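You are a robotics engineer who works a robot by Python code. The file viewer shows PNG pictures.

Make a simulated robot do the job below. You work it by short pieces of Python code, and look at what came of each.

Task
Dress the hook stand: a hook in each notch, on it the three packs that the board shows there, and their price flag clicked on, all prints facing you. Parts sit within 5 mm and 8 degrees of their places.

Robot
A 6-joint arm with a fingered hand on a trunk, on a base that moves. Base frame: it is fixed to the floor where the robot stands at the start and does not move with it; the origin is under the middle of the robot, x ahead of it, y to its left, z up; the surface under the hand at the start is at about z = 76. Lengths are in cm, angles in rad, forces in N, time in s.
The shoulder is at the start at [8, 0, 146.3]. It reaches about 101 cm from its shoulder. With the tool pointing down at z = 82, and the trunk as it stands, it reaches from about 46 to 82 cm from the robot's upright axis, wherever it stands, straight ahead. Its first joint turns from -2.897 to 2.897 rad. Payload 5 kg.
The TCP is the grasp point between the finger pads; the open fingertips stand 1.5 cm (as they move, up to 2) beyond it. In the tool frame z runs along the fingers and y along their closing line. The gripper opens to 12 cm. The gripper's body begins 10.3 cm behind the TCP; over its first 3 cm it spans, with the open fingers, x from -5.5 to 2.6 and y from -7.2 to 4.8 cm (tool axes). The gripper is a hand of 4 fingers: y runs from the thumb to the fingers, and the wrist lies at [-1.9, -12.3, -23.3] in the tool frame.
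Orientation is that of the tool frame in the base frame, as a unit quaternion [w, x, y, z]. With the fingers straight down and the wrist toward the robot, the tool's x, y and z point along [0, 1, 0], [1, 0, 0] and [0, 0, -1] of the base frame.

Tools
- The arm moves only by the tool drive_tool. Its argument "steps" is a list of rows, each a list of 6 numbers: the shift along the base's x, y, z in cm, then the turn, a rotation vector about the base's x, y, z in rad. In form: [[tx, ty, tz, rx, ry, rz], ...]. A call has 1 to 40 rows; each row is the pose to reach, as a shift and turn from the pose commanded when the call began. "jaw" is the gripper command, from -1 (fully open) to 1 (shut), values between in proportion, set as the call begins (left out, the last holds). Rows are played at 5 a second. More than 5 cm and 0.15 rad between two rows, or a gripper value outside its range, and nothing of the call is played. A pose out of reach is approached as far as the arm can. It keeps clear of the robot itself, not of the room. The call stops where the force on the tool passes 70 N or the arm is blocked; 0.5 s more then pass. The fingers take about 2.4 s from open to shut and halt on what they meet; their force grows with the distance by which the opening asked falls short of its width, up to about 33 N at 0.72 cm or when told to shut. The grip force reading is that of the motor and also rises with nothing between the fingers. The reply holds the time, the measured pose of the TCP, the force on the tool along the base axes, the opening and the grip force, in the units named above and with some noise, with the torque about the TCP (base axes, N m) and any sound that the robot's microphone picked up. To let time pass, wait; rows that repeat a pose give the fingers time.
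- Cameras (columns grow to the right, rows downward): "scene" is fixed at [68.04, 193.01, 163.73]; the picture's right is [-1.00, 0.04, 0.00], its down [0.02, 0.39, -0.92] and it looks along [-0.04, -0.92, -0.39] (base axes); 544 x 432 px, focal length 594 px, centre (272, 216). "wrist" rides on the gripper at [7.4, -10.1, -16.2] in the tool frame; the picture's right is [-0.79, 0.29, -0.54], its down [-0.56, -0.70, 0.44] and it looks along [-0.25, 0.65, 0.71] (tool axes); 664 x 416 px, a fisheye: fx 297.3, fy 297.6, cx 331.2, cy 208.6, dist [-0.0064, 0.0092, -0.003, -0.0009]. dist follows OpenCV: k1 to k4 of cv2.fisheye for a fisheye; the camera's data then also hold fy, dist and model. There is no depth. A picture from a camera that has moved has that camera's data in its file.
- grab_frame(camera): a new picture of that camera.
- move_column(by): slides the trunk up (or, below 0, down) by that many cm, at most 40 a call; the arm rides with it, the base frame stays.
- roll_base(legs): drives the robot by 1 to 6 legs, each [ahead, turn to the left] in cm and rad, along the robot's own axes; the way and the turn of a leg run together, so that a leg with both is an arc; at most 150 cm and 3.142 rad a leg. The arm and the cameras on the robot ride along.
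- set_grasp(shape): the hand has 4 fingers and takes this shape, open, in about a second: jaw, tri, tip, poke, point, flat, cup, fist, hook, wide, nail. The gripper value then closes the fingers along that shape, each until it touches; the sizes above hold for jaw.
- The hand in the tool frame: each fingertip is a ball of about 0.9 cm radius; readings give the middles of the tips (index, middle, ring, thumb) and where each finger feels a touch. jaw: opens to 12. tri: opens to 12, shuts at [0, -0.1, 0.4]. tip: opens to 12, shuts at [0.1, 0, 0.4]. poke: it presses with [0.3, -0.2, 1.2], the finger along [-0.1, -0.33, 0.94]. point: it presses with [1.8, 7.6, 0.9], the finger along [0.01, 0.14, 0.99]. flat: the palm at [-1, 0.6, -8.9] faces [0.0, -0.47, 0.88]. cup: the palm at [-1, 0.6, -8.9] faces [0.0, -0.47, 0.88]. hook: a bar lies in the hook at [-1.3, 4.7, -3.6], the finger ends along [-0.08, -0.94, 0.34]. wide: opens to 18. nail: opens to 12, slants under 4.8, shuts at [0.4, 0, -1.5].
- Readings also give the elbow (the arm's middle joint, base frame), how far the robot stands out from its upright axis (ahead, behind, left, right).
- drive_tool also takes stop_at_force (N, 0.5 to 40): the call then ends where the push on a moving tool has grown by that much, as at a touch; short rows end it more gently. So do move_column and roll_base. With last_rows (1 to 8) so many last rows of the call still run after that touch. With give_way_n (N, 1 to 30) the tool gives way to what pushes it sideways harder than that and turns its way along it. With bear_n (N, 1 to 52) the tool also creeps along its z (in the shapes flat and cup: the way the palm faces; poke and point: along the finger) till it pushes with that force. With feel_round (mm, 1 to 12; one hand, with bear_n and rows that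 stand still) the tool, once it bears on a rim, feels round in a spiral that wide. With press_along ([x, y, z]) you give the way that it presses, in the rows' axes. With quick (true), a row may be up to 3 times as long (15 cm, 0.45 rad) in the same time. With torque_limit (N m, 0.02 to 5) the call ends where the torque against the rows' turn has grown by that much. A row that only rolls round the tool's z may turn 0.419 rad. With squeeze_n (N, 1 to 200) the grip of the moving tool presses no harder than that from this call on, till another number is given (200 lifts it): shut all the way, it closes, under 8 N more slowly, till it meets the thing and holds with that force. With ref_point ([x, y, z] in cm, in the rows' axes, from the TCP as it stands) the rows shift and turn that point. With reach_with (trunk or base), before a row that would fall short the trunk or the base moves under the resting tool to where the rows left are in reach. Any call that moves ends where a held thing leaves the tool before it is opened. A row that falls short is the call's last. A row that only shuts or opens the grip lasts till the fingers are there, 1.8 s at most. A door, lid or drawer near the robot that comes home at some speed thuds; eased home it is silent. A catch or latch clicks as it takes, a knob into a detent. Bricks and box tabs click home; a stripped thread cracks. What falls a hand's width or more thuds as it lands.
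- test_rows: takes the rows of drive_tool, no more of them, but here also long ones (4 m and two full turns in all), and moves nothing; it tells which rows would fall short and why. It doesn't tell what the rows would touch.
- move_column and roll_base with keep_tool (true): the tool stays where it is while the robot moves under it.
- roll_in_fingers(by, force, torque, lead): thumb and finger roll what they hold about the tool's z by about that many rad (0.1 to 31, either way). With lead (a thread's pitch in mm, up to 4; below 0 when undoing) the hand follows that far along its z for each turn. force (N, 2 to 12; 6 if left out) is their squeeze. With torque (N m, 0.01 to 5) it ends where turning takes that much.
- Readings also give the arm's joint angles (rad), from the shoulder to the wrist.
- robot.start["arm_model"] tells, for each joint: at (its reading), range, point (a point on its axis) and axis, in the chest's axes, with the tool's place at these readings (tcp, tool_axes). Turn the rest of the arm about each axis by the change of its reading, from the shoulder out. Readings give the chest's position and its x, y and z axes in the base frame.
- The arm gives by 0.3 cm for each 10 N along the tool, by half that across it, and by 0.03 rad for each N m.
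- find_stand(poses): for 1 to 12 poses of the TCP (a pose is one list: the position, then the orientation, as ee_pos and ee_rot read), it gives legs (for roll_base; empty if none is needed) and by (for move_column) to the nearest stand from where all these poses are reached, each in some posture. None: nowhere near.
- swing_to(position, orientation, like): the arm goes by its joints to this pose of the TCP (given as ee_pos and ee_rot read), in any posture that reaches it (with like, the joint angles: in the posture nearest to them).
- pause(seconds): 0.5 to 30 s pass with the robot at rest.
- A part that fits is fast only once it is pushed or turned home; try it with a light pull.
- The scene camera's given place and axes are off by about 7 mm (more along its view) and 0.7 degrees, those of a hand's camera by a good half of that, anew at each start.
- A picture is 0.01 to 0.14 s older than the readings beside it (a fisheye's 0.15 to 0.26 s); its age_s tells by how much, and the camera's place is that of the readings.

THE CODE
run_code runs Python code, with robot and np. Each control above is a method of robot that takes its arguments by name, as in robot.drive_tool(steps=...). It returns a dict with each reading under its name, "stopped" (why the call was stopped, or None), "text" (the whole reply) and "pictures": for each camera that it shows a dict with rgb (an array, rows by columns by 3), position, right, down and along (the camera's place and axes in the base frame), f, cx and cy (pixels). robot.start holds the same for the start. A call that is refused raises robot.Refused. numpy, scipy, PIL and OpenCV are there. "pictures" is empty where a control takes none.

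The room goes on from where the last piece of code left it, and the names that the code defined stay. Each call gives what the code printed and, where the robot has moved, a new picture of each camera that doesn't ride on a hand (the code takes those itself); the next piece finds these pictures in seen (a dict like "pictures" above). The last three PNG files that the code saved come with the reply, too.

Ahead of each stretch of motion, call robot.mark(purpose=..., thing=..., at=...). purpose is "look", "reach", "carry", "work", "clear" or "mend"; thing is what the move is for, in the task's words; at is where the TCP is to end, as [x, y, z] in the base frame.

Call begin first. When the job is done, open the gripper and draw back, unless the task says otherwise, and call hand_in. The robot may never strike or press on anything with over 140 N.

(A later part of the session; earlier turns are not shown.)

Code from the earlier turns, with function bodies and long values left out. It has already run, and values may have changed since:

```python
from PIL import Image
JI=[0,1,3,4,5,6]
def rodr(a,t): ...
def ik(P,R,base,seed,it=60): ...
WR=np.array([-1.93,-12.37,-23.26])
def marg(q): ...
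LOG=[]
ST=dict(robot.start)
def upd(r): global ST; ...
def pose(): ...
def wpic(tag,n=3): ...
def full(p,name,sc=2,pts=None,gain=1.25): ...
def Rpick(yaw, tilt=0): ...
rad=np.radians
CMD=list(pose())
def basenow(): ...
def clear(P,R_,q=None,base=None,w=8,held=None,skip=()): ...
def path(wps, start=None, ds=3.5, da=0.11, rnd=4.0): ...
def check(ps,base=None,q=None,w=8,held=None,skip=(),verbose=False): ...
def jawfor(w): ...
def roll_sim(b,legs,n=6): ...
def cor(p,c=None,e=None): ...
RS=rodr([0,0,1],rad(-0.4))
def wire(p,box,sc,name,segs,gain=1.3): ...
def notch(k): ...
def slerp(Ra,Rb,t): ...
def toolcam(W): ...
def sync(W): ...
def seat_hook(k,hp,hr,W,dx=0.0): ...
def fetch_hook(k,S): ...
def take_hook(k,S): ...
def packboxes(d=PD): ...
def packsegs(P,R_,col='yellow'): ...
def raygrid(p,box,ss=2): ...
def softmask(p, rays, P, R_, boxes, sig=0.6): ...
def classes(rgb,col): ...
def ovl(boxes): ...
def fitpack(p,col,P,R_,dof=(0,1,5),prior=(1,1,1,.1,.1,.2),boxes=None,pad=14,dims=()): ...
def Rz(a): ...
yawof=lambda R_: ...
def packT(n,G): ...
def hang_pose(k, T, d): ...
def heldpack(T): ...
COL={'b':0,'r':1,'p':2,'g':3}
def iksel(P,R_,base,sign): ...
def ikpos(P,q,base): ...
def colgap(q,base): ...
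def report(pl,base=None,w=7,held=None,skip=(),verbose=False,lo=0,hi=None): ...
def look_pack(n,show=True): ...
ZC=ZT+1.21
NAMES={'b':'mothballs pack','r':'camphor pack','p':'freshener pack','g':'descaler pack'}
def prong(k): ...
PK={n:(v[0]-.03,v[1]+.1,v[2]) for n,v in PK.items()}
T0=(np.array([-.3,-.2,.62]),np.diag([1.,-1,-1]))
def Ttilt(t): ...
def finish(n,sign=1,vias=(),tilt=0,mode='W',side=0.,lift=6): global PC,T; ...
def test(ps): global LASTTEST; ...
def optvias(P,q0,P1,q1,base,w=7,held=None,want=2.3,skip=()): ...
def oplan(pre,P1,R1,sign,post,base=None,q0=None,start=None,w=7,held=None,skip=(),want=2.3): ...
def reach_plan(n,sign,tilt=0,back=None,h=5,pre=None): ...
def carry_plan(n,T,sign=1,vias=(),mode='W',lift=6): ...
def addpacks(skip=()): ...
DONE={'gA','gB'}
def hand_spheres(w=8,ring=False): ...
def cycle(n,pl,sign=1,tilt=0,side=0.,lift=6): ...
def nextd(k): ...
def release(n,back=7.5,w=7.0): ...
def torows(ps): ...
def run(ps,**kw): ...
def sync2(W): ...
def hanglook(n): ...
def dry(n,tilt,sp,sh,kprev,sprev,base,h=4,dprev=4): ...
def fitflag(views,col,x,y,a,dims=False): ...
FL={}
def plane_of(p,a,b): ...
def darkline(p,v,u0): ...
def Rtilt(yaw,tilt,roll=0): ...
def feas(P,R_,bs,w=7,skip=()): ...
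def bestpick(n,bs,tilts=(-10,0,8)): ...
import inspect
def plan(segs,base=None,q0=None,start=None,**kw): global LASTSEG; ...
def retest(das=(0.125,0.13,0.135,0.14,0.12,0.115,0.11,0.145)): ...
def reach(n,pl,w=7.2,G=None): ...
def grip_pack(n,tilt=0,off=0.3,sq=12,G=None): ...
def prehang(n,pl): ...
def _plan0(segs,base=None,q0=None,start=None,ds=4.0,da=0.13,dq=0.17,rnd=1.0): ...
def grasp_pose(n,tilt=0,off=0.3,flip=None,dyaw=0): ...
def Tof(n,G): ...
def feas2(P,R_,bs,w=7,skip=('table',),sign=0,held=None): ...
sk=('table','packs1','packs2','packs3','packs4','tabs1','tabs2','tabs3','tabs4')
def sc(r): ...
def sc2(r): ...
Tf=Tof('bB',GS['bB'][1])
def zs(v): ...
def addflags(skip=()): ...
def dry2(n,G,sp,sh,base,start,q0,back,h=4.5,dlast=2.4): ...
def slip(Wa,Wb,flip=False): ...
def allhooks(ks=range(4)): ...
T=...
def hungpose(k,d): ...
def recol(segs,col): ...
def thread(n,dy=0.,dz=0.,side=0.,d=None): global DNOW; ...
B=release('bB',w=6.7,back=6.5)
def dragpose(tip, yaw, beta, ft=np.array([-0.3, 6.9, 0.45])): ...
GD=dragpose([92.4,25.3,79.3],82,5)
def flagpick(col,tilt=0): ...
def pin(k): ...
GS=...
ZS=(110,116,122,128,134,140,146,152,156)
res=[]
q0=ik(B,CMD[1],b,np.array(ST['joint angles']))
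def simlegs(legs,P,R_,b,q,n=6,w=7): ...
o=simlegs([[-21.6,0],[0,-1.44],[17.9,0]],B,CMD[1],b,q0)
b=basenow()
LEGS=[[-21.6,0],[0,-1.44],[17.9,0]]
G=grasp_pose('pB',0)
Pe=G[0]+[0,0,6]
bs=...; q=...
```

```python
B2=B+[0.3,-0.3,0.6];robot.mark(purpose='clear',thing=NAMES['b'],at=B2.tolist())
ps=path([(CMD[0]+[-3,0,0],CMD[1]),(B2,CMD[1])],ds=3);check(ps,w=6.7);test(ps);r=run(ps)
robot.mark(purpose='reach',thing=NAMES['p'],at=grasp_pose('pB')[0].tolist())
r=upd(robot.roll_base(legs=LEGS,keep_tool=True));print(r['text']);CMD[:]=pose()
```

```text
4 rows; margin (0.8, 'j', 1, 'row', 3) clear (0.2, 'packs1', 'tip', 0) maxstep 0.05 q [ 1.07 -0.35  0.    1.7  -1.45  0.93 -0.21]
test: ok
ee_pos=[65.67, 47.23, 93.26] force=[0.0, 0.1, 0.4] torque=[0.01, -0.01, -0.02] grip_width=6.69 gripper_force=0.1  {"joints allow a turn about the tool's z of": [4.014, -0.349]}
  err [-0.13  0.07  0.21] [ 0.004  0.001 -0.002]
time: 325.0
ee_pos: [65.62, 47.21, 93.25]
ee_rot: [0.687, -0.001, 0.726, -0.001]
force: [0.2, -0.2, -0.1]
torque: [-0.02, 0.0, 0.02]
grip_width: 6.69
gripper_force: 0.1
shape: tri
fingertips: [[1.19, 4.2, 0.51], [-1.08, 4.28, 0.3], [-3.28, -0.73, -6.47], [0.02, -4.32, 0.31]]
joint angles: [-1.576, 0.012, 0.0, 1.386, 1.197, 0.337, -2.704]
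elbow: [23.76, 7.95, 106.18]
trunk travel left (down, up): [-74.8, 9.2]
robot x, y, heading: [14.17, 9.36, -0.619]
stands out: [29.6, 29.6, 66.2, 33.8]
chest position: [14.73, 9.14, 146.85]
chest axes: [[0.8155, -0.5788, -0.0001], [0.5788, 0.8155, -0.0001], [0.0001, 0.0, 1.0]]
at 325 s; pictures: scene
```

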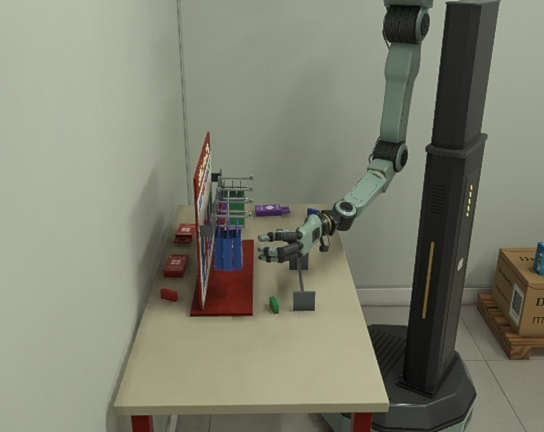

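```python
W=wpic('standB',5);sync(W);c=cor(W)
segs=recol(packsegs(*hungpose(0,2.3)),'cyan')+recol(packsegs(*hungpose(1,7.25)),'lime')+allhooks([0])
wire(c,(165,180,425,416),4,'a.png',segs,gain=1.5)
addpacks(['pB']);pl,ok=reach_plan('pB',-1,h=3.5);print(pl[1][:,5].round(2))
```

```text
sync [-0.04  0.01 -0.15] [ 0.002 -0.002  0.001]
20 rows len 64 rot 1.6; margin (0.09, 'j', 5, 'row', 18) clear (2.2, 'packs4', 'tip', 7) col 4.9 q [ 0.01  0.46  1.    0.5  -1.88 -2.24]
test: ok
[ 0.29  0.18  0.08 -0.08 -0.23 -0.37 -0.52 -0.66 -0.81 -0.95 -1.09 -1.23 -1.37 -1.5  -1.63 -1.75 -1.84 -1.9  -1.92 -1.88]
at 325 s; pictures: scene, a.png
```

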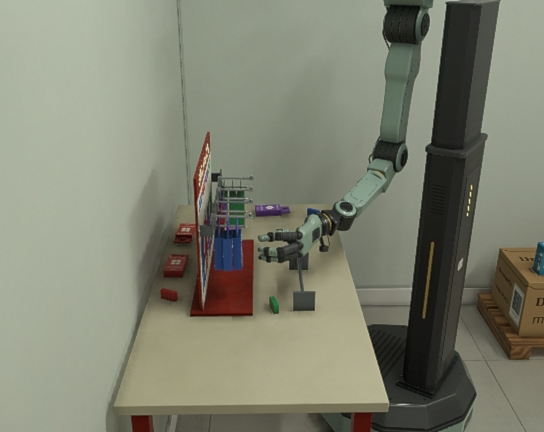

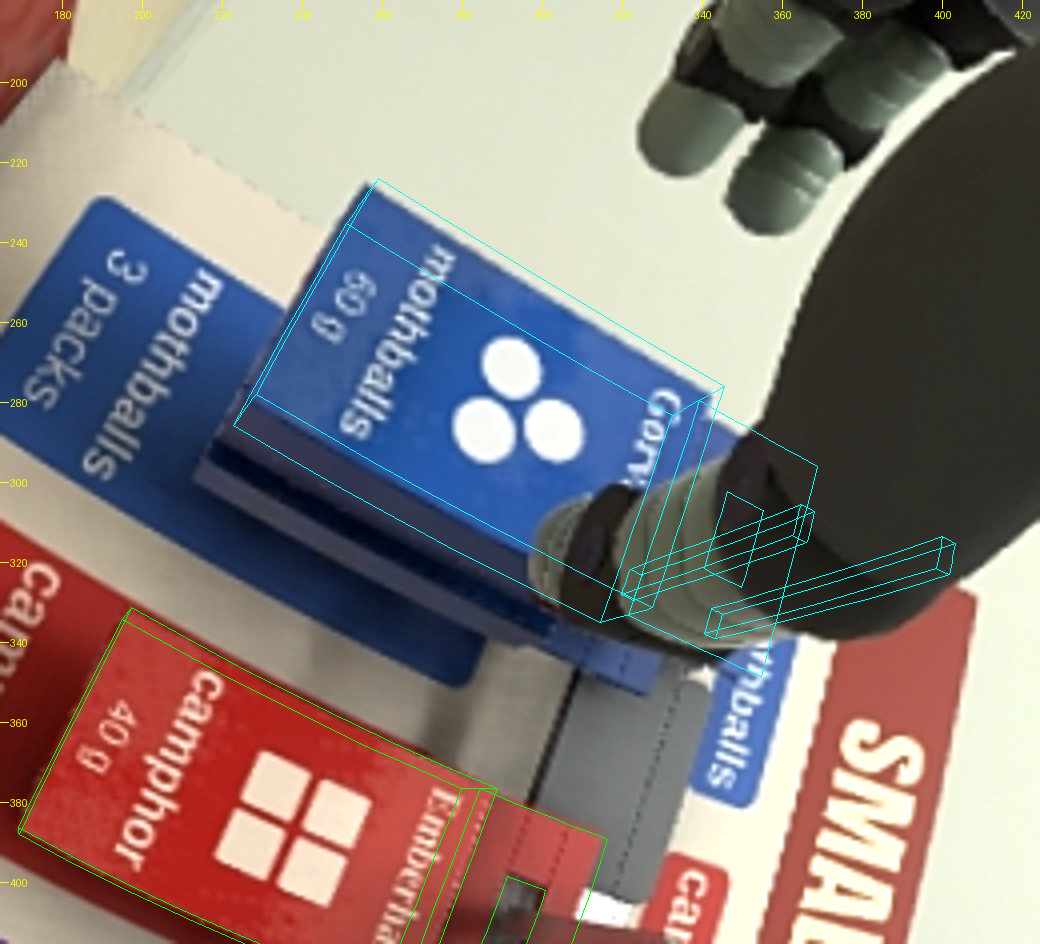

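```python
ok=cycle('pB',pl,1,side=0.15,lift=4.5)
```

```text
ee_pos=[62.74, -15.93, 81.49] force=[0.0, 0.3, -0.4] torque=[-0.02, -0.01, 0.0] grip_width=7.05 gripper_force=0.1  {"joints allow a turn about the tool's z of": [4.538, -0.873]}
  err [ 0.06 -0.12  0.21] [-0.002 -0.004  0.002]
[0.01, 0.464, 0.0, 1.007, 0.499, -1.887, -2.232]
pB above pos [62.75, -15.97, 81.46] F [0.2, -0.8, 0.2] T [0.0, 0.01, -0.02] w 7.05
sync [ 0.21 -0.03  0.25] [-0.004 -0.005  0.004]
pB [ 63.   -16.01 184.92] -> [ 62.84 -15.8  185.14]
ee_pos=[62.46, -15.49, 77.91] force=[-0.2, 0.2, -0.4] torque=[0.0, 0.04, 0.02] grip_width=7.05 gripper_force=0.0  {"joints allow a turn about the tool's z of": [4.887, -0.873]}
  err [-0.07  0.12  0.13] [-0.002  0.004 -0.002]
ee_pos=[62.46, -15.48, 77.92] force=[-0.2, 0.4, 0.2] torque=[-0.02, 0.0, 0.01] grip_width=5.19 gripper_force=12.1  {'mean force': [-0.15, -0.17, 0.06], 'touch': [[1.12, 2.8, 0.52], [-1.1, 2.78, 0.44], None, [0.0, -2.95, 0.41]], "joints allow a turn about the tool's z of": [4.887, -0.873]}
  err [-0.07  0.13  0.14] [-0.002  0.002 -0.002]
pB shut pos [62.47, -15.49, 77.93] F [-0.1, -0.2, 0.4] T [0.02, -0.05, -0.01] w 5.12
sync [-0.15  0.14  0.03] [-0.003  0.005  0.   ]
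pack [ 62.67 -15.46  77.16] [0.  0.  0.5]
36 rows len 76 rot 4.0; margin (0.13, 'j', 5, 'row', 1) clear (0.5, 'packs4', 'fing', 20) col 4.2 q [-1.62  0.2   0.96  1.61  1.65  0.42]
test: ok
threaded False
at 334 s; pictures: scene, a.png
```

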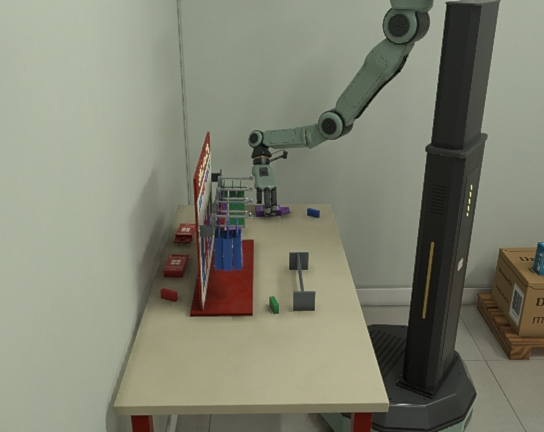

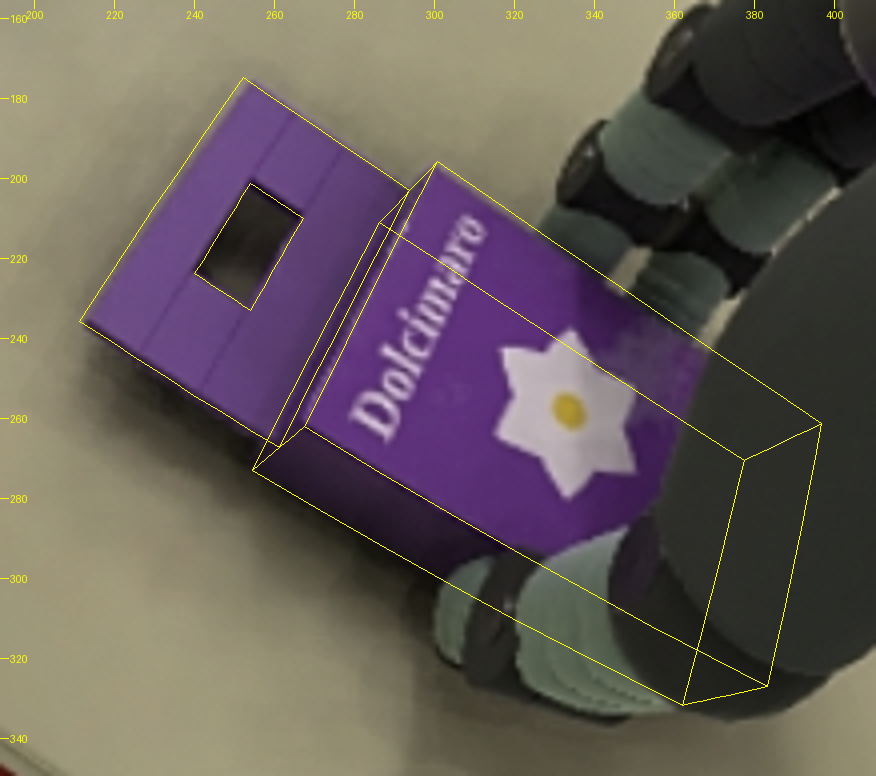

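```python
Wa=LOG[-1];n='pB';k=2;H=hang_pose(k,T,[-2.6,0,0]);P0,R0=CMD;b=basenow()
pl=oplan([('L',P0+[0,0,4.5],R0)],H[0]-[2,0,0],H[1],1,[('L',*H)],w=6,held=heldpack(T))
for i,((p_,r_),q) in enumerate(zip(*pl)): print(i,p_.round(1),q[JI].round(2),'%.1f'%colgap(q,b),clear(p_,r_,q,b,6,heldpack(T))[0],(p_+r_@WR).round(0))
```

```text
0 [ 62.4 -15.5  79.5] [ 0.01  0.47  0.94  0.49 -1.83 -2.26] 31.8 (1.6, 'table', 'held') [ 66. -28. 103.]
1 [ 62.7 -15.7  81.7] [ 0.01  0.42  1.1   0.5  -1.88 -2.21] 30.0 (3.6, 'table', 'held') [ 65. -27. 105.]
2 [ 63.  -16.1  82.9] [ 0.03  0.35  1.25  0.52 -1.86 -2.17] 27.6 (4.5, 'table', 'held') [ 63. -27. 107.]
3 [ 63.5 -16.7  83.7] [ 0.04  0.29  1.38  0.54 -1.8  -2.12] 25.2 (5.0, 'table', 'held') [ 60. -26. 108.]
4 [ 64.1 -17.4  84.6] [ 0.06  0.24  1.47  0.56 -1.73 -2.07] 23.3 (5.3, 'table', 'held') [ 58. -25. 109.]
5 [ 64.8 -18.   85.5] [ 0.07  0.19  1.55  0.58 -1.65 -2.02] 21.6 (5.6, 'table', 'held') [ 57. -25. 110.]
6 [ 65.6 -18.5  86.3] [ 0.08  0.16  1.6   0.61 -1.57 -1.95] 20.2 (6.1, 'table', 'held') [ 55. -24. 110.]
7 [ 66.5 -18.8  87.1] [ 0.09  0.12  1.64  0.64 -1.47 -1.89] 18.9 (6.6, 'table', 'held') [ 54. -24. 110.]
8 [ 67.4 -18.8  87.7] [ 0.09  0.09  1.67  0.67 -1.38 -1.82] 17.6 (7.1, 'table', 'held') [ 53. -23. 109.]
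9 [ 68.4 -18.5  88.1] [ 0.08  0.06  1.69  0.7  -1.27 -1.74] 16.4 (7.3, 'table', 'held') [ 52. -22. 109.]
10 [ 69.4 -17.6  88.3] [ 0.06  0.03  1.69  0.73 -1.17 -1.67] 15.2 (7.3, 'table', 'held') [ 52. -20. 108.]
11 [ 70.4 -16.2  88.1] [ 0.03  0.    1.69  0.77 -1.05 -1.58] 13.9 (6.7, 'kpA', 'held') [ 52. -19. 106.]
12 [ 71.3 -14.2  87.7] [-0.01 -0.03  1.68  0.8  -0.94 -1.5 ] 12.6 (6.2, 'kpA', 'held') [ 51. -17. 105.]
13 [ 72.1 -11.6  87. ] [-0.07 -0.06  1.67  0.84 -0.82 -1.41] 11.2 (5.5, 'kpA', 'held') [ 51. -14. 103.]
14 [72.6 -8.5 86.1] [-0.14 -0.1   1.65  0.88 -0.69 -1.32] 9.8 (4.6, 'kpA', 'held') [ 51. -11. 101.]
15 [72.8 -4.9 85.1] [-0.22 -0.13  1.62  0.92 -0.56 -1.23] 8.5 (3.8, 'kpA', 'held') [51. -8. 99.]
16 [72.5 -1.2 84.2] [-0.31 -0.17  1.6   0.96 -0.44 -1.14] 7.2 (3.1, 'kpA', 'held') [50. -5. 98.]
17 [72.   2.5 83.3] [-0.41 -0.2   1.58  1.   -0.32 -1.05] 6.2 (2.4, 'kpA', 'held') [49. -1. 96.]
18 [70.9  6.2 82.6] [-0.52 -0.23  1.57  1.04 -0.2  -0.96] 5.3 (2.2, 'kpA', 'held') [48.  2. 95.]
19 [69.6  9.8 82.2] [-0.64 -0.26  1.55  1.07 -0.07 -0.87] 4.6 (2.4, 'packs4', 'held') [46.  5. 93.]
20 [67.5 13.7 82. ] [-0.78 -0.29  1.55  1.12  0.08 -0.76] 4.2 (0.5, 'packs4', 'fing') [44.  8. 92.]
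21 [65.5 16.8 82.3] [-0.92 -0.33  1.55  1.16  0.21 -0.66] 4.3 (1.9, 'packs4', 'fing') [42. 11. 92.]
22 [63.2 19.6 82.9] [-1.07 -0.35  1.55  1.21  0.36 -0.56] 5.0 (2.5, 'table', 'held') [39. 13. 91.]
23 [61.  21.9 83.9] [-1.22 -0.38  1.56  1.25  0.51 -0.45] 6.3 (3.2, 'table', 'held') [36. 15. 91.]
24 [59.3 23.6 85.1] [-1.36 -0.39  1.56  1.3   0.66 -0.34] 7.9 (2.1, 'rack', 'tip') [34. 17. 91.]
25 [58.1 24.8 86.3] [-1.48 -0.39  1.55  1.34  0.79 -0.24] 9.4 (2.1, 'rack', 'tip') [33. 18. 91.]
26 [57.5 25.6 87.5] [-1.58 -0.37  1.54  1.38  0.92 -0.15] 10.3 (2.5, 'rack', 'held') [32. 20. 91.]
27 [57.5 26.1 88.5] [-1.64 -0.34  1.52  1.42  1.04 -0.06] 10.8 (2.3, 'rack', 'held') [32. 22. 91.]
28 [57.9 26.5 89.4] [-1.69 -0.3   1.49  1.45  1.15  0.02] 10.9 (2.6, 'rack', 'held') [32. 24. 90.]
29 [58.7 26.8 90.1] [-1.71 -0.24  1.44  1.48  1.25  0.09] 10.8 (3.1, 'rack', 'held') [32. 26. 90.]
30 [59.7 26.9 90.7] [-1.72 -0.18  1.39  1.51  1.34  0.15] 10.5 (3.9, 'rack', 'held') [33. 29. 90.]
31 [60.8 27.1 91.2] [-1.72 -0.11  1.32  1.54  1.43  0.22] 10.1 (5.0, 'rack', 'held') [35. 31. 90.]
32 [62.1 27.2 91.7] [-1.71 -0.02  1.24  1.57  1.52  0.28] 9.6 (4.7, 'arm3', 'held') [37. 34. 91.]
33 [63.5 27.3 92.2] [-1.69  0.07  1.13  1.59  1.6   0.34] 9.2 (3.8, 'arm3', 'held') [39. 37. 91.]
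34 [65.2 27.4 92.7] [-1.66  0.17  1.01  1.61  1.67  0.4 ] 9.3 (2.3, 'arm3', 'held') [42. 40. 91.]
35 [66.7 27.4 92.8] [-1.62  0.2   0.96  1.61  1.65  0.42] 9.8 (1.1, 'arm3', 'held') [44. 40. 91.]
at 334 s; pictures: none, as the robot has not moved
```

```python
from scipy.interpolate import PchipInterpolator
def vias(P0,P1,knots):
    t=[0]+[k[0] for k in knots]+[1];return list(PchipInterpolator(t,[P0]+[k[1] for k in knots]+[P1])(np.linspace(0,1,18)[1:-1]))
Pl=P0+[0,0,4.5];Pe=H[0]-[2.5,0,0]
V=vias(Pl,Pe,[(.25,(69,-15,87)),(.5,(72.5,-10,90)),(.7,(70,-2.5,91.5)),(.85,(64.5,9,92.3))])
pl=plan([('L',Pl,R0),('V',Pe,H[1],1,V),('L',*H)])
for i,((p_,r_),q) in enumerate(zip(*pl)): print(i,p_.round(1),q[JI].round(2),'%.1f'%colgap(q,b),clear(p_,r_,q,b,6,heldpack(T))[0])
ok=report(pl,w=6,held=heldpack(T),lo=2);test(pl[0])
```

```text
0 [ 62.4 -15.5  79.5] [ 0.01  0.47  0.94  0.49 -1.83 -2.26] 31.8 (1.6, 'table', 'held')
1 [ 62.7 -15.5  81.5] [ 0.01  0.41  1.1   0.5  -1.87 -2.21] 29.9 (3.5, 'table', 'held')
2 [ 63.  -15.5  82.5] [ 0.02  0.34  1.25  0.52 -1.85 -2.16] 27.4 (4.2, 'table', 'held')
3 [ 63.6 -15.5  83. ] [ 0.02  0.28  1.37  0.54 -1.78 -2.11] 24.8 (4.4, 'table', 'held')
4 [ 64.3 -15.4  83.5] [ 0.03  0.22  1.47  0.57 -1.7  -2.05] 22.5 (4.3, 'table', 'held')
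5 [ 65.  -15.4  84. ] [ 0.03  0.17  1.54  0.6  -1.61 -1.99] 20.6 (4.3, 'table', 'held')
6 [ 65.8 -15.4  84.5] [ 0.04  0.12  1.59  0.62 -1.52 -1.92] 18.8 (4.5, 'table', 'held')
7 [ 66.5 -15.3  85. ] [ 0.04  0.08  1.63  0.65 -1.42 -1.85] 17.3 (4.8, 'table', 'held')
8 [ 67.1 -15.2  85.5] [ 0.04  0.05  1.66  0.68 -1.33 -1.78] 15.8 (5.2, 'table', 'held')
9 [ 67.8 -15.2  86. ] [ 0.04  0.02  1.68  0.71 -1.23 -1.71] 14.5 (5.4, 'table', 'held')
10 [ 68.4 -15.1  86.5] [ 0.04 -0.01  1.7   0.74 -1.13 -1.64] 13.3 (5.6, 'table', 'held')
11 [ 68.9 -14.9  86.9] [ 0.03 -0.04  1.71  0.77 -1.03 -1.57] 12.1 (6.0, 'table', 'held')
12 [ 69.5 -14.8  87.3] [ 0.02 -0.07  1.71  0.81 -0.93 -1.5 ] 11.1 (6.4, 'kpA', 'held')
13 [ 70.  -14.5  87.7] [ 0.   -0.09  1.71  0.84 -0.83 -1.43] 10.1 (6.7, 'kpA', 'held')
14 [ 70.5 -14.   88.1] [-0.02 -0.11  1.71  0.87 -0.73 -1.35] 9.2 (6.9, 'kpA', 'held')
15 [ 71.1 -13.5  88.5] [-0.05 -0.13  1.71  0.9  -0.62 -1.27] 8.4 (7.0, 'kpA', 'held')
16 [ 71.6 -12.8  88.8] [-0.08 -0.15  1.7   0.94 -0.52 -1.2 ] 7.6 (7.2, 'kpA', 'held')
17 [ 72.  -12.1  89.2] [-0.12 -0.17  1.69  0.97 -0.41 -1.12] 6.9 (7.8, 'kpA', 'held')
18 [ 72.3 -11.3  89.5] [-0.17 -0.19  1.68  1.   -0.29 -1.04] 6.2 (8.2, 'kpA', 'tip')
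19 [ 72.4 -10.5  89.8] [-0.21 -0.2   1.67  1.04 -0.18 -0.96] 5.6 (8.2, 'kpA', 'tip')
20 [72.5 -9.6 90.1] [-0.27 -0.22  1.66  1.08 -0.07 -0.87] 5.1 (8.3, 'kpA', 'tip')
21 [72.3 -8.5 90.4] [-0.34 -0.24  1.65  1.12  0.07 -0.77] 4.5 (8.5, 'kpA', 'held')
22 [72.  -7.4 90.7] [-0.41 -0.25  1.64  1.16  0.19 -0.69] 4.1 (8.3, 'kpA', 'held')
23 [71.5 -6.1 91. ] [-0.48 -0.26  1.63  1.19  0.31 -0.6 ] 3.8 (8.3, 'kpA', 'held')
24 [70.9 -4.6 91.2] [-0.57 -0.28  1.62  1.23  0.45 -0.5 ] 3.8 (8.5, 'kpA', 'held')
25 [70.1 -2.7 91.5] [-0.67 -0.29  1.61  1.28  0.58 -0.4 ] 3.9 (8.7, 'kpA', 'held')
26 [68.9 -0.4 91.7] [-0.79 -0.3   1.6   1.32  0.72 -0.3 ] 4.1 (8.0, 'packs4', 'held')
27 [67.3  2.5 91.9] [-0.94 -0.32  1.59  1.37  0.87 -0.19] 4.7 (5.8, 'packs4', 'held')
28 [65.8  5.8 92.1] [-1.1  -0.32  1.58  1.41  1.02 -0.09] 5.9 (4.2, 'packs4', 'held')
29 [65.   9.3 92.3] [-1.25 -0.29  1.54  1.46  1.16  0.02] 7.5 (3.7, 'arm4', 'held')
30 [64.6 13.1 92.4] [-1.38 -0.23  1.48  1.5   1.29  0.11] 8.9 (2.8, 'arm4', 'held')
31 [64.5 16.9 92.5] [-1.48 -0.14  1.39  1.54  1.41  0.2 ] 9.8 (2.3, 'arm4', 'held')
32 [64.5 20.7 92.5] [-1.57 -0.05  1.28  1.57  1.52  0.28] 10.0 (2.4, 'arm4', 'held')
33 [64.5 24.3 92.5] [-1.63  0.06  1.15  1.6   1.62  0.35] 9.6 (2.9, 'arm3', 'held')
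34 [65.1 27.1 92.7] [-1.65  0.17  1.01  1.62  1.68  0.4 ] 9.3 (2.3, 'arm3', 'held')
35 [66.7 27.4 92.8] [-1.62  0.2   0.96  1.61  1.65  0.42] 9.8 (1.1, 'arm3', 'held')
36 rows len 58 rot 3.9; margin (0.13, 'j', 5, 'row', 1) clear (1.1, 'arm3', 'held', 35) col 3.8 q [-1.62  0.2   0.96  1.61  1.65  0.42]
test: ok
at 334 s; pictures: scene
```

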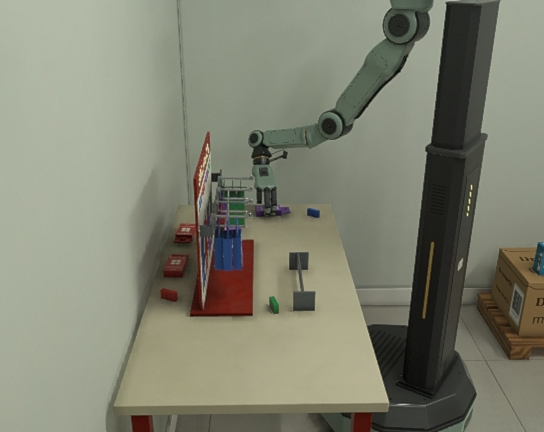

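```python
V=vias(Pl,Pe,[(.25,(68.5,-15,87)),(.5,(73,-10,90)),(.7,(71,-2.5,91.3)),(.85,(64.8,9,92.3))])
pl=plan([('L',Pl,R0),('V',Pe,H[1],1,V),('L',*H)]);ok=report(pl,w=6,held=heldpack(T),lo=2);test(pl[0])
if ok and LASTTEST:
    Wb=prehang(n,pl)
    if slip(Wa,Wb)<2.3:
        r=thread(n,side=0.15)
        if not r['stopped']: DONE.add(n)
```

```text
36 rows len 59 rot 3.9; margin (0.13, 'j', 5, 'row', 1) clear (1.1, 'arm3', 'held', 35) col 4.5 q [-1.62  0.2   0.96  1.61  1.65  0.42]
test: ok
ee_pos=[66.63, 27.01, 92.58] force=[-0.7, -1.1, -1.4] torque=[-0.01, -0.08, -0.01] grip_width=5.07 gripper_force=12.2  {'touch': [[1.16, 2.75, 0.55], [-1.11, 2.61, 0.43], None, [-0.06, -2.98, 0.31]], "joints allow a turn about the tool's z of": [2.269, -3.142]}
  err [-0.11 -0.36 -0.19] [ 0.005 -0.003 -0.003]
[-1.62, 0.201, 0.0, 0.956, 1.606, 1.646, 0.428]
pB pre pos [66.68, 27.02, 92.56] F [-0.5, -0.7, -0.3] T [0.01, 0.01, -0.01] w 5.07
sync2 [-0.05 -0.3  -0.26]
hole - tip [-2.68 -0.43 -0.44]
print shift -1 0 corr 0.95
7 rows; margin (0.37, 'j', 5, 'row', 0) clear (0.6, 'packs3', 'tip', 5) maxstep 0.07 q [-1.49  0.37  0.    0.7   1.55  1.53  0.51]
ee_pos=[74.12, 27.59, 92.7] force=[0.0, -0.2, -0.3] torque=[-0.01, 0.0, 0.0] grip_width=5.07 gripper_force=12.1  {'touch': [[1.19, 2.75, 0.48], [-1.08, 2.69, 0.53], None, [-0.03, -2.96, 0.34]], "joints allow a turn about the tool's z of": [2.094, -0.175]}
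  err [-0.06  0.13  0.23] [-0.002  0.002 -0.001]
pB on pos [74.11, 27.57, 92.7] F [-0.4, -1.2, -0.3] T [-0.01, 0.02, 0.02] w 5.07
[-0.23, 0.01, -0.57]
hole - tip [ 4.87  0.31 -0.22]
at 347 s; pictures: scene, a.png
```

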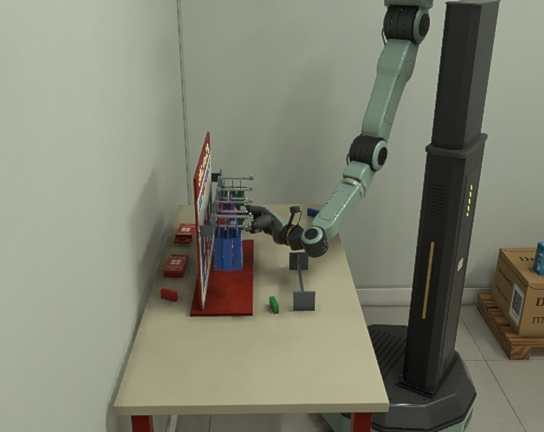

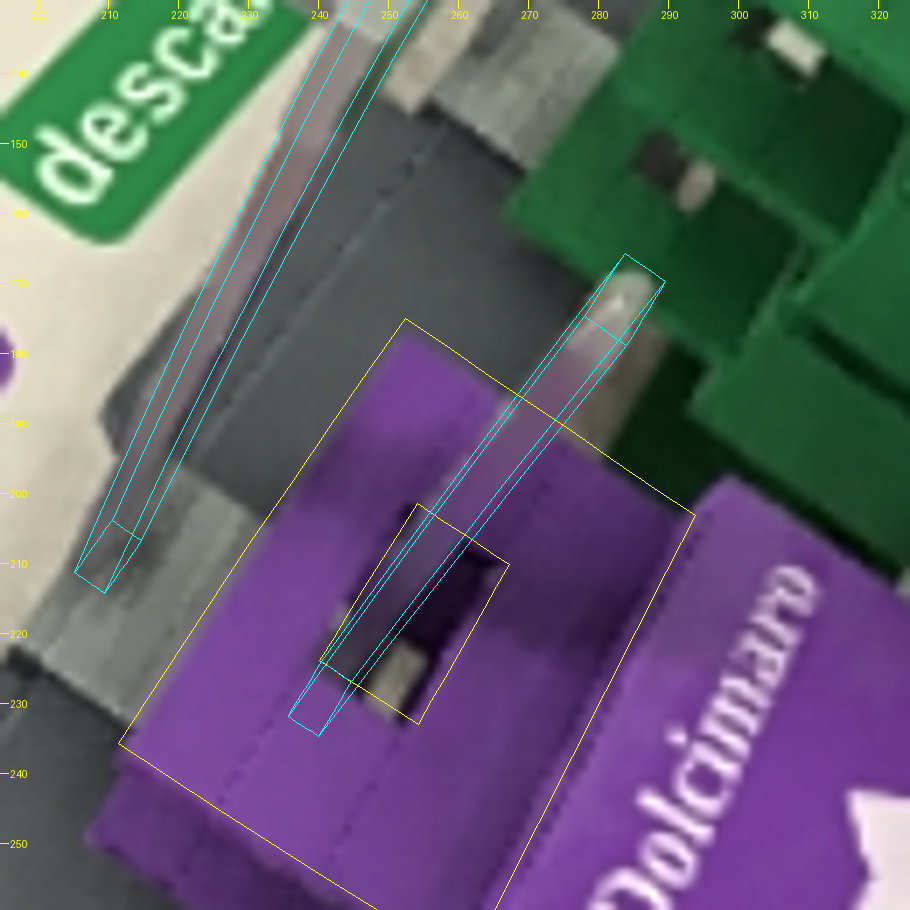

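```python
B=release('pB',w=6.6)
b=basenow();G=grasp_pose('pA',3,.3,True)
for sp in (1,-1):
  for sh in (1,-1): dry2('pA',G,sp,sh,b,CMD,ST['joint angles'],B,h=4)
```

```text
ee_pos=[74.1, 27.57, 92.72] force=[-0.3, -1.1, -0.4] torque=[0.01, 0.03, -0.02] grip_width=6.6 gripper_force=0.1  {'mean force': [-0.26, 0.01, -0.37], "joints allow a turn about the tool's z of": [2.094, -0.175]}
  err [-0.08  0.11  0.25] [-0.002  0.004 -0.001]
None
pA signs 1 1 base [ 14.5   9.2  -0.6 146.7]
32 rows len 52 rot 3.3; margin (-0.14, 'j', 4, 'row', 31) clear (2.0, 'arm4', 'tip', 6) col 9.9 q [-0.43  0.13  1.5  -3.    0.99  3.  ]
  grasp [(0.9, 'fp', 'fing'), (7.1, 'krA', 'fing'), (7.4, 'packs4', 'cam')] [-0.43  0.14  1.36 -2.99  0.87  2.98]
28 rows len 64 rot 2.4; margin (-0.14, 'j', 4, 'row', 0) clear (-0.1, 'packs4', 'held', 14) col 3.9 q [-1.07 -0.28  1.65 -0.88  0.25 -0.68]
  end [(0.7, 'packs3', 'tip'), (2.2, 'packs4', 'thumb'), (2.3, 'prong3', 'ring')] [-0.99 -0.17  1.56 -1.09  0.3  -0.48] col 8.2
pA signs 1 -1 base [ 14.5   9.2  -0.6 146.7]
32 rows len 52 rot 3.3; margin (-0.14, 'j', 4, 'row', 31) clear (2.0, 'arm4', 'tip', 6) col 9.9 q [-0.43  0.13  1.5  -3.    0.99  3.  ]
  grasp [(0.9, 'fp', 'fing'), (7.1, 'krA', 'fing'), (7.4, 'packs4', 'cam')] [-0.43  0.14  1.36 -2.99  0.87  2.98]
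40 rows len 39 rot 4.7; margin (-0.14, 'j', 4, 'row', 0) clear (1.1, 'arm3', 'held', 39) col 4.5 q [-1.07 -0.28  1.65  2.26 -0.25  2.46]
  end [(0.7, 'packs3', 'tip'), (2.2, 'packs4', 'thumb'), (2.3, 'prong3', 'ring')] [-0.99 -0.17  1.56  2.05 -0.3   2.67] col 8.2
pA signs -1 1 base [ 14.5   9.2  -0.6 146.7]
21 rows len 39 rot 2.1; margin (0.41, 'j', 5, 'row', 1) clear (1.9, 'packs4', 'tip', 6) col 4.9 q [-0.43  0.13  1.5   0.14 -0.99 -0.14]
  grasp [(0.9, 'fp', 'fing'), (7.1, 'krA', 'fing'), (7.4, 'packs4', 'cam')] [-0.43  0.14  1.36  0.15 -0.87 -0.16]
24 rows len 64 rot 2.4; margin (0.71, 'j', 3, 'row', 18) clear (1.1, 'arm3', 'held', 23) col 4.4 q [-1.07 -0.28  1.65 -0.88  0.25 -0.68]
  end [(0.7, 'packs3', 'tip'), (2.2, 'packs4', 'thumb'), (2.3, 'prong3', 'ring')] [-0.99 -0.17  1.56 -1.09  0.3  -0.48] col 8.2
pA signs -1 -1 base [ 14.5   9.2  -0.6 146.7]
21 rows len 39 rot 2.1; margin (0.41, 'j', 5, 'row', 1) clear (1.9, 'packs4', 'tip', 6) col 4.9 q [-0.43  0.13  1.5   0.14 -0.99 -0.14]
  grasp [(0.9, 'fp', 'fing'), (7.1, 'krA', 'fing'), (7.4, 'packs4', 'cam')] [-0.43  0.14  1.36  0.15 -0.87 -0.16]
38 rows len 43 rot 4.5; margin (0.51, 'j', 4, 'row', 35) clear (0.9, 'packs4', 'held', 25) col 4.0 q [-1.07 -0.28  1.65  2.26 -0.25  2.46]
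  end [(0.7, 'packs3', 'tip'), (2.2, 'packs4', 'thumb'), (2.3, 'prong3', 'ring')] [-0.99 -0.17  1.56  2.05 -0.3   2.67] col 8.2
at 348 s; pictures: scene
```

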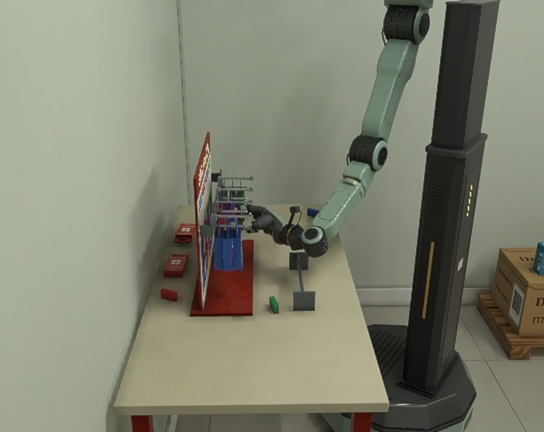

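```python
addpacks(['pA']);pl,ok=reach_plan('pA',-1,tilt=3,back=B,h=4)
if ok:
    W=reach('pA',pl,w=6.8);Image.open('a.png').save('b.png');full(W,'a.png')
```

```text
21 rows len 39 rot 2.1; margin (0.41, 'j', 5, 'row', 1) clear (1.9, 'packs4', 'tip', 6) col 4.9 q [-0.43  0.13  1.5   0.14 -0.99 -0.14]
test: would fall short: row 13 (row 13: the arm can't take that pose from this posture; short by 0.9 cm and 0.07 rad; another posture of the arm reaches the last pose; with reach_with the robot looks for a place from which the rows are in reach)
fingertips at the last pose, as now bent (base frame): [[80.4, -0.1, 81.5], [80.2, -2.3, 81.4], [74.9, -4.6, 88.4], [71.7, -0.7, 81.6]]
at 348 s; pictures: scene
```

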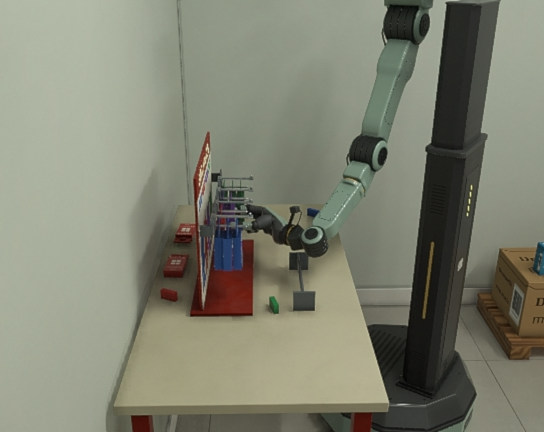

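```python
def wrist_at(qa,q1,t):
    w=(qa+(q1-qa)*t)[4:]
    if qa[5]*q1[5]<0:
        u=np.linspace(0,1,201);g=np.clip((np.abs(qa[5]+(q1[5]-qa[5])*u)-.08)/.3,0,1)+1e-3;g=np.r_[0,np.cumsum(g[1:]+g[:-1])];g/=g[-1]
        e=(q1[4]-qa[4])*(np.interp(t,u,g)-t);w=w+np.array([e,0,-e])
    return w
src=inspect.getsource(_plan0).replace("q[4:]=(qa+(q1-qa)*t)[4:]","q[4:]=wrist_at(qa,q1,t)");SRC_PLAN=src;exec(src)
src=inspect.getsource(optvias).replace("q[4:]=(q0+(q1-q0)*t)[4:]","q[4:]=wrist_at(q0,q1,t)");SRC_OPT=src;exec(src)
pl,ok=reach_plan('pA',-1,tilt=3,back=B,h=4);print(pl[1][9:16,4:].round(2))
if not ok: pl=retest();ok=pl is not None and report(pl,w=7,lo=2)
print(ok)
```

```text
22 rows len 39 rot 2.2; margin (0.41, 'j', 5, 'row', 1) clear (1.9, 'packs4', 'tip', 6) col 4.9 q [-0.43  0.13  1.5   0.14 -0.99 -0.14]
test: ok
[[ 0.8   0.42  0.31]
 [ 0.72  0.26  0.26]
 [ 0.68  0.09  0.18]
 [ 0.66 -0.09  0.06]
 [ 0.64 -0.23 -0.02]
 [ 0.58 -0.36 -0.06]
 [ 0.5  -0.49 -0.08]]
True
at 348 s; pictures: scene
```

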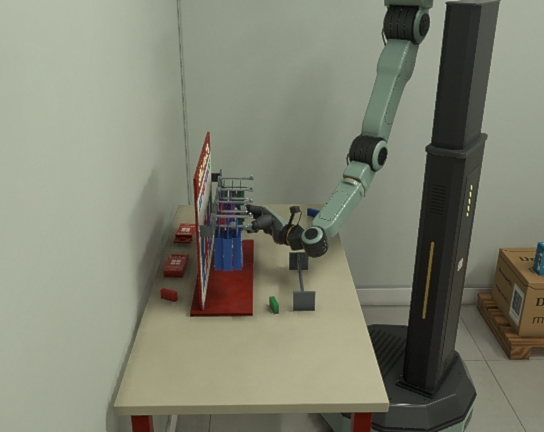

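```python
W=reach('pA',pl,w=6.8);Image.open('a.png').save('b.png');full(W,'a.png')
P_,R_,d_,data=fitflag([W],'p',*FL['p'])
```

```text
ee_pos=[72.49, 8.59, 86.3] force=[-0.6, -0.6, 0.6] torque=[0.01, -0.01, 0.0] grip_width=6.77 gripper_force=0.0  {'out of reach, approached as far as the arm can': "row 13 (row 13: the arm can't take that pose from this posture; short by 0.9 cm and 0.07 rad)", "joints allow a turn about the tool's z of": [0.0, 0.0]}
  off target [-3.569  9.766  4.52 ] [ 0.594 -0.658 -0.405]
[-0.618, -0.23, 0.0, 1.55, 0.812, 0.016, -0.021]
Traceback (most recent call last):
  File "code123", line 1, in <module>
    W=reach('pA',pl,w=6.8);Image.open('a.png').save('b.png');full(W,'a.png')
  File "code92", line 3, in reach
    if np.linalg.norm(CMD[0]-pl[0][-1][0])>.5: raise RuntimeError('reach ended early')
                                               ^^^^^^^^^^^^^^^^^^^^^^^^^^^^^^^^^^^^^^^
RuntimeError: reach ended early
at 351 s; pictures: scene
```

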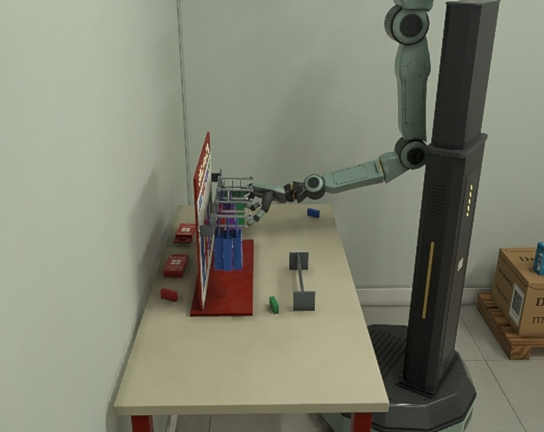

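```python
import re
def resume_rows(ps,r):
    m=re.search(r'row (\d+)',r.get('out of reach, approached as far as the arm can','') or '')
    if not m or abs(r['joint angles'][5])>.06: return None
    return ps[int(m.group(1))-1:]
def go(ps,**kw):
    for i in range(0,len(ps),40):
        ch=ps[i:i+40]
        for k in range(3):
            r=run(ch,**kw);rest=resume_rows(ch,r)
            if rest is None: break
            ch=rest
        if r['stopped'] or np.linalg.norm(CMD[0]-ch[-1][0])>.5: raise RuntimeError('ended early')
    return r
def reach(n,pl,w=7.2,G=None):
    robot.mark(purpose='reach',thing=NAMES[n[0]],at=(G or grasp_pose(n))[0].tolist());go(pl[0],jaw=jawfor(w));print(ST['joint angles'])
    return look_pack(n)
def prehang(n,pl):
    k=COL[n[0]];robot.mark(purpose='carry',thing=NAMES[n[0]],at=pl[0][-1][0].tolist())
    go(pl[0]);print(ST['joint angles']);return hanglook(n)
rest=resume_rows(pl[0],ST);print(len(rest));test(rest)
if LASTTEST:
    W=reach('pA',(rest,),w=6.8);Image.open('a.png').save('b.png');full(W,'a.png')
    P_,R_,d_,data=fitflag([W],'p',*FL['p'])
```

```text
10
test: ok
ee_pos=[76.06, -1.08, 81.88] force=[-0.8, 0.3, -0.4] torque=[-0.04, -0.01, -0.04] grip_width=6.78 gripper_force=0.2  {"joints allow a turn about the tool's z of": [2.269, -1.745]}
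  err [0.  0.1 0.1] [-0.003  0.003 -0.001]
[-0.435, 0.129, 0.0, 1.499, 0.129, -0.997, -0.131]
pA above pos [76.08, -1.05, 81.86] F [0.0, -0.2, 0.2] T [-0.01, -0.01, 0.04] w 6.78
sync [-0.04  0.05 -0.05] [-0.002  0.005 -0.002]
pA [ 75.86  -0.86 -93.88] -> [ 75.64  -0.82 -93.94]
p [83.71 -0.79 77.29] -169.3 [0.6  2.37 1.34]
at 354 s; pictures: scene, b.png, a.png
```

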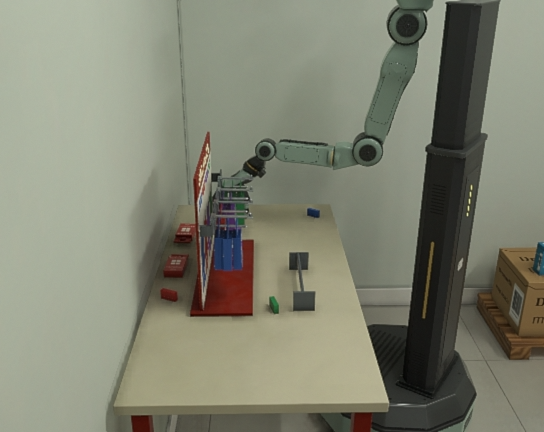

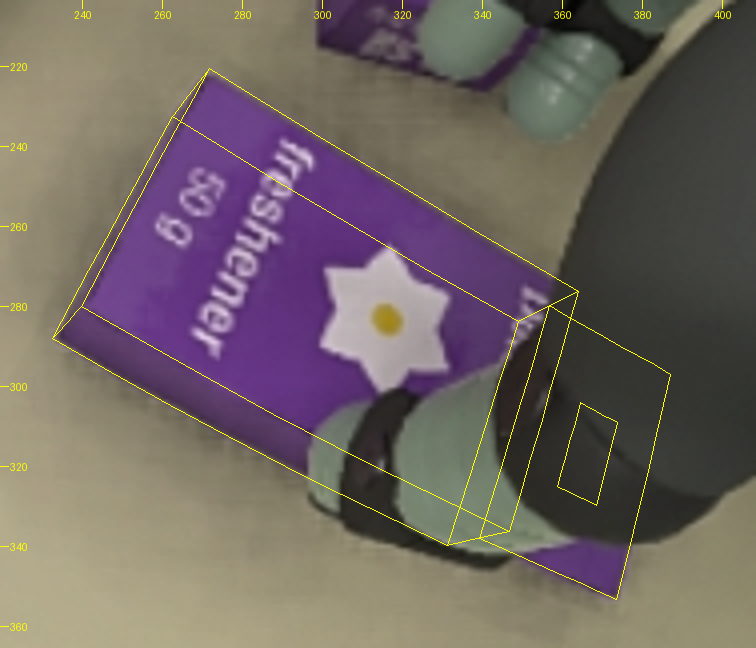

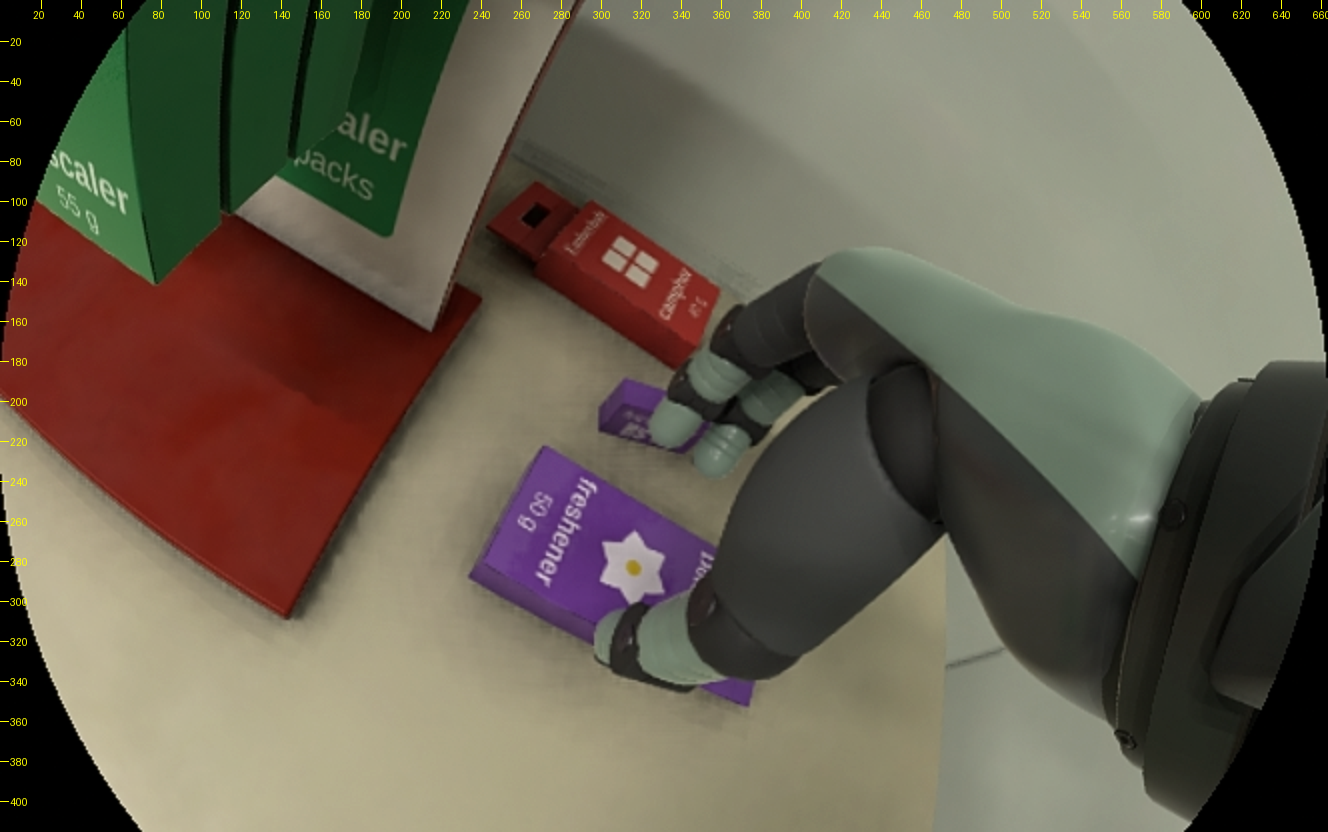

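```python
c=cor(W);x,y,a=PK['rA'];Pn,Rn,box=fitpack(c,'r',[x,y,ZC],Rz(rad(a)),pad=8);print('rA',Pn.round(2),yawof(Rn));WrA=W
n='pA';o=grip_pack(n,3)
if o:
    T,PC=o;Wa=LOG[-1];k=2;H=hang_pose(k,T,[-2.6,0,0]);P0,R0=CMD;b=basenow()
    for z,sg in ((b[3],1),(134,-1),(128,-1)):
        bz=(*b[:3],z);q=iksel(P0,R0,bz,-1)
        pl=oplan([('L',P0+[0,0,4],R0)],H[0]-[2,0,0],H[1],sg,[('L',*H)],bz,q,None,w=6,held=heldpack(T));report(pl,bz,w=6,held=heldpack(T),lo=2)
        print(np.array([p_ for p_,_ in pl[0]][::2]).round(0).tolist(),ik(*hang_pose(k,T,[2.3,0,0]),bz,pl[1][-1]).round(2))
```

```text
rA [91.81  2.92 77.16] 86.10594897536983
ee_pos=[75.8, -1.11, 77.71] force=[-0.7, 0.1, 0.3] torque=[0.0, 0.01, -0.01] grip_width=6.78 gripper_force=0.0  {"joints allow a turn about the tool's z of": [2.094, -1.571]}
  err [-0.04  0.02 -0.07] [-0.003 -0.002 -0.001]
ee_pos=[75.78, -1.1, 77.72] force=[-0.5, -0.1, 0.4] torque=[-0.01, 0.0, 0.02] grip_width=5.29 gripper_force=12.2  {'mean force': [0.37, -0.35, 0.32], 'touch': [[1.1, 2.85, 0.53], [-1.1, 2.79, 0.59], None, [0.0, -2.95, 0.32]], "joints allow a turn about the tool's z of": [2.094, -1.571]}
  err [-0.06  0.03 -0.06] [-0.003 -0.002 -0.001]
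pA shut pos [75.79, -1.1, 77.72] F [-0.1, 0.9, 0.0] T [0.03, 0.0, 0.04] w 5.15
sync [-0.1   0.   -0.15] [-0.001 -0.002 -0.001]
pack [75.71 -0.79 77.16] [0.  0.  0.5]
23 rows len 58 rot 2.4; margin (0.76, 'j', 1, 'row', 17) clear (1.1, 'arm3', 'held', 22) col 4.5 q [-1.05 -0.28  1.64 -0.89  0.26 -0.66]
[[76.0, -1.0, 80.0], [76.0, -6.0, 82.0], [75.0, -10.0, 83.0], [72.0, -5.0, 83.0], [69.0, 2.0, 83.0], [66.0, 9.0, 83.0], [64.0, 15.0, 83.0], [62.0, 21.0, 84.0], [61.0, 24.0, 87.0], [63.0, 26.0, 90.0], [65.0, 27.0, 92.0], [67.0, 27.0, 93.0]] [-0.98 -0.17  0.    1.56 -1.08  0.31 -0.48]
27 rows len 77 rot 2.5; margin (0.45, 'j', 3, 'row', 15) clear (-0.1, 'packs4', 'held', 16) col 4.1 q [-1.05 -0.32  2.05  0.81 -0.28 -2.33]
[[76.0, -1.0, 80.0], [77.0, -7.0, 82.0], [78.0, -14.0, 84.0], [77.0, -17.0, 84.0], [74.0, -11.0, 84.0], [72.0, -4.0, 83.0], [69.0, 3.0, 83.0], [67.0, 11.0, 82.0], [65.0, 18.0, 82.0], [64.0, 25.0, 83.0], [63.0, 29.0, 85.0], [65.0, 29.0, 89.0], [65.0, 27.0, 92.0], [67.0, 27.0, 93.0]] [-0.98 -0.21  0.    1.96  0.91 -0.35 -2.42]
23 rows len 69 rot 2.5; margin (0.05, 'j', 3, 'row', 11) clear (0.9, 'arm4', 'held', 13) col 4.3 q [-1.05 -0.3   2.21  0.51 -0.43 -2.01]
[[76.0, -1.0, 80.0], [74.0, -5.0, 84.0], [71.0, -8.0, 87.0], [70.0, -5.0, 91.0], [68.0, 1.0, 94.0], [67.0, 8.0, 95.0], [65.0, 16.0, 95.0], [64.0, 23.0, 93.0], [62.0, 30.0, 90.0], [61.0, 34.0, 89.0], [64.0, 30.0, 91.0], [67.0, 27.0, 93.0]] [-0.98 -0.18  0.    2.12  0.62 -0.48 -2.11]
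at 358 s; pictures: scene, a.png
```

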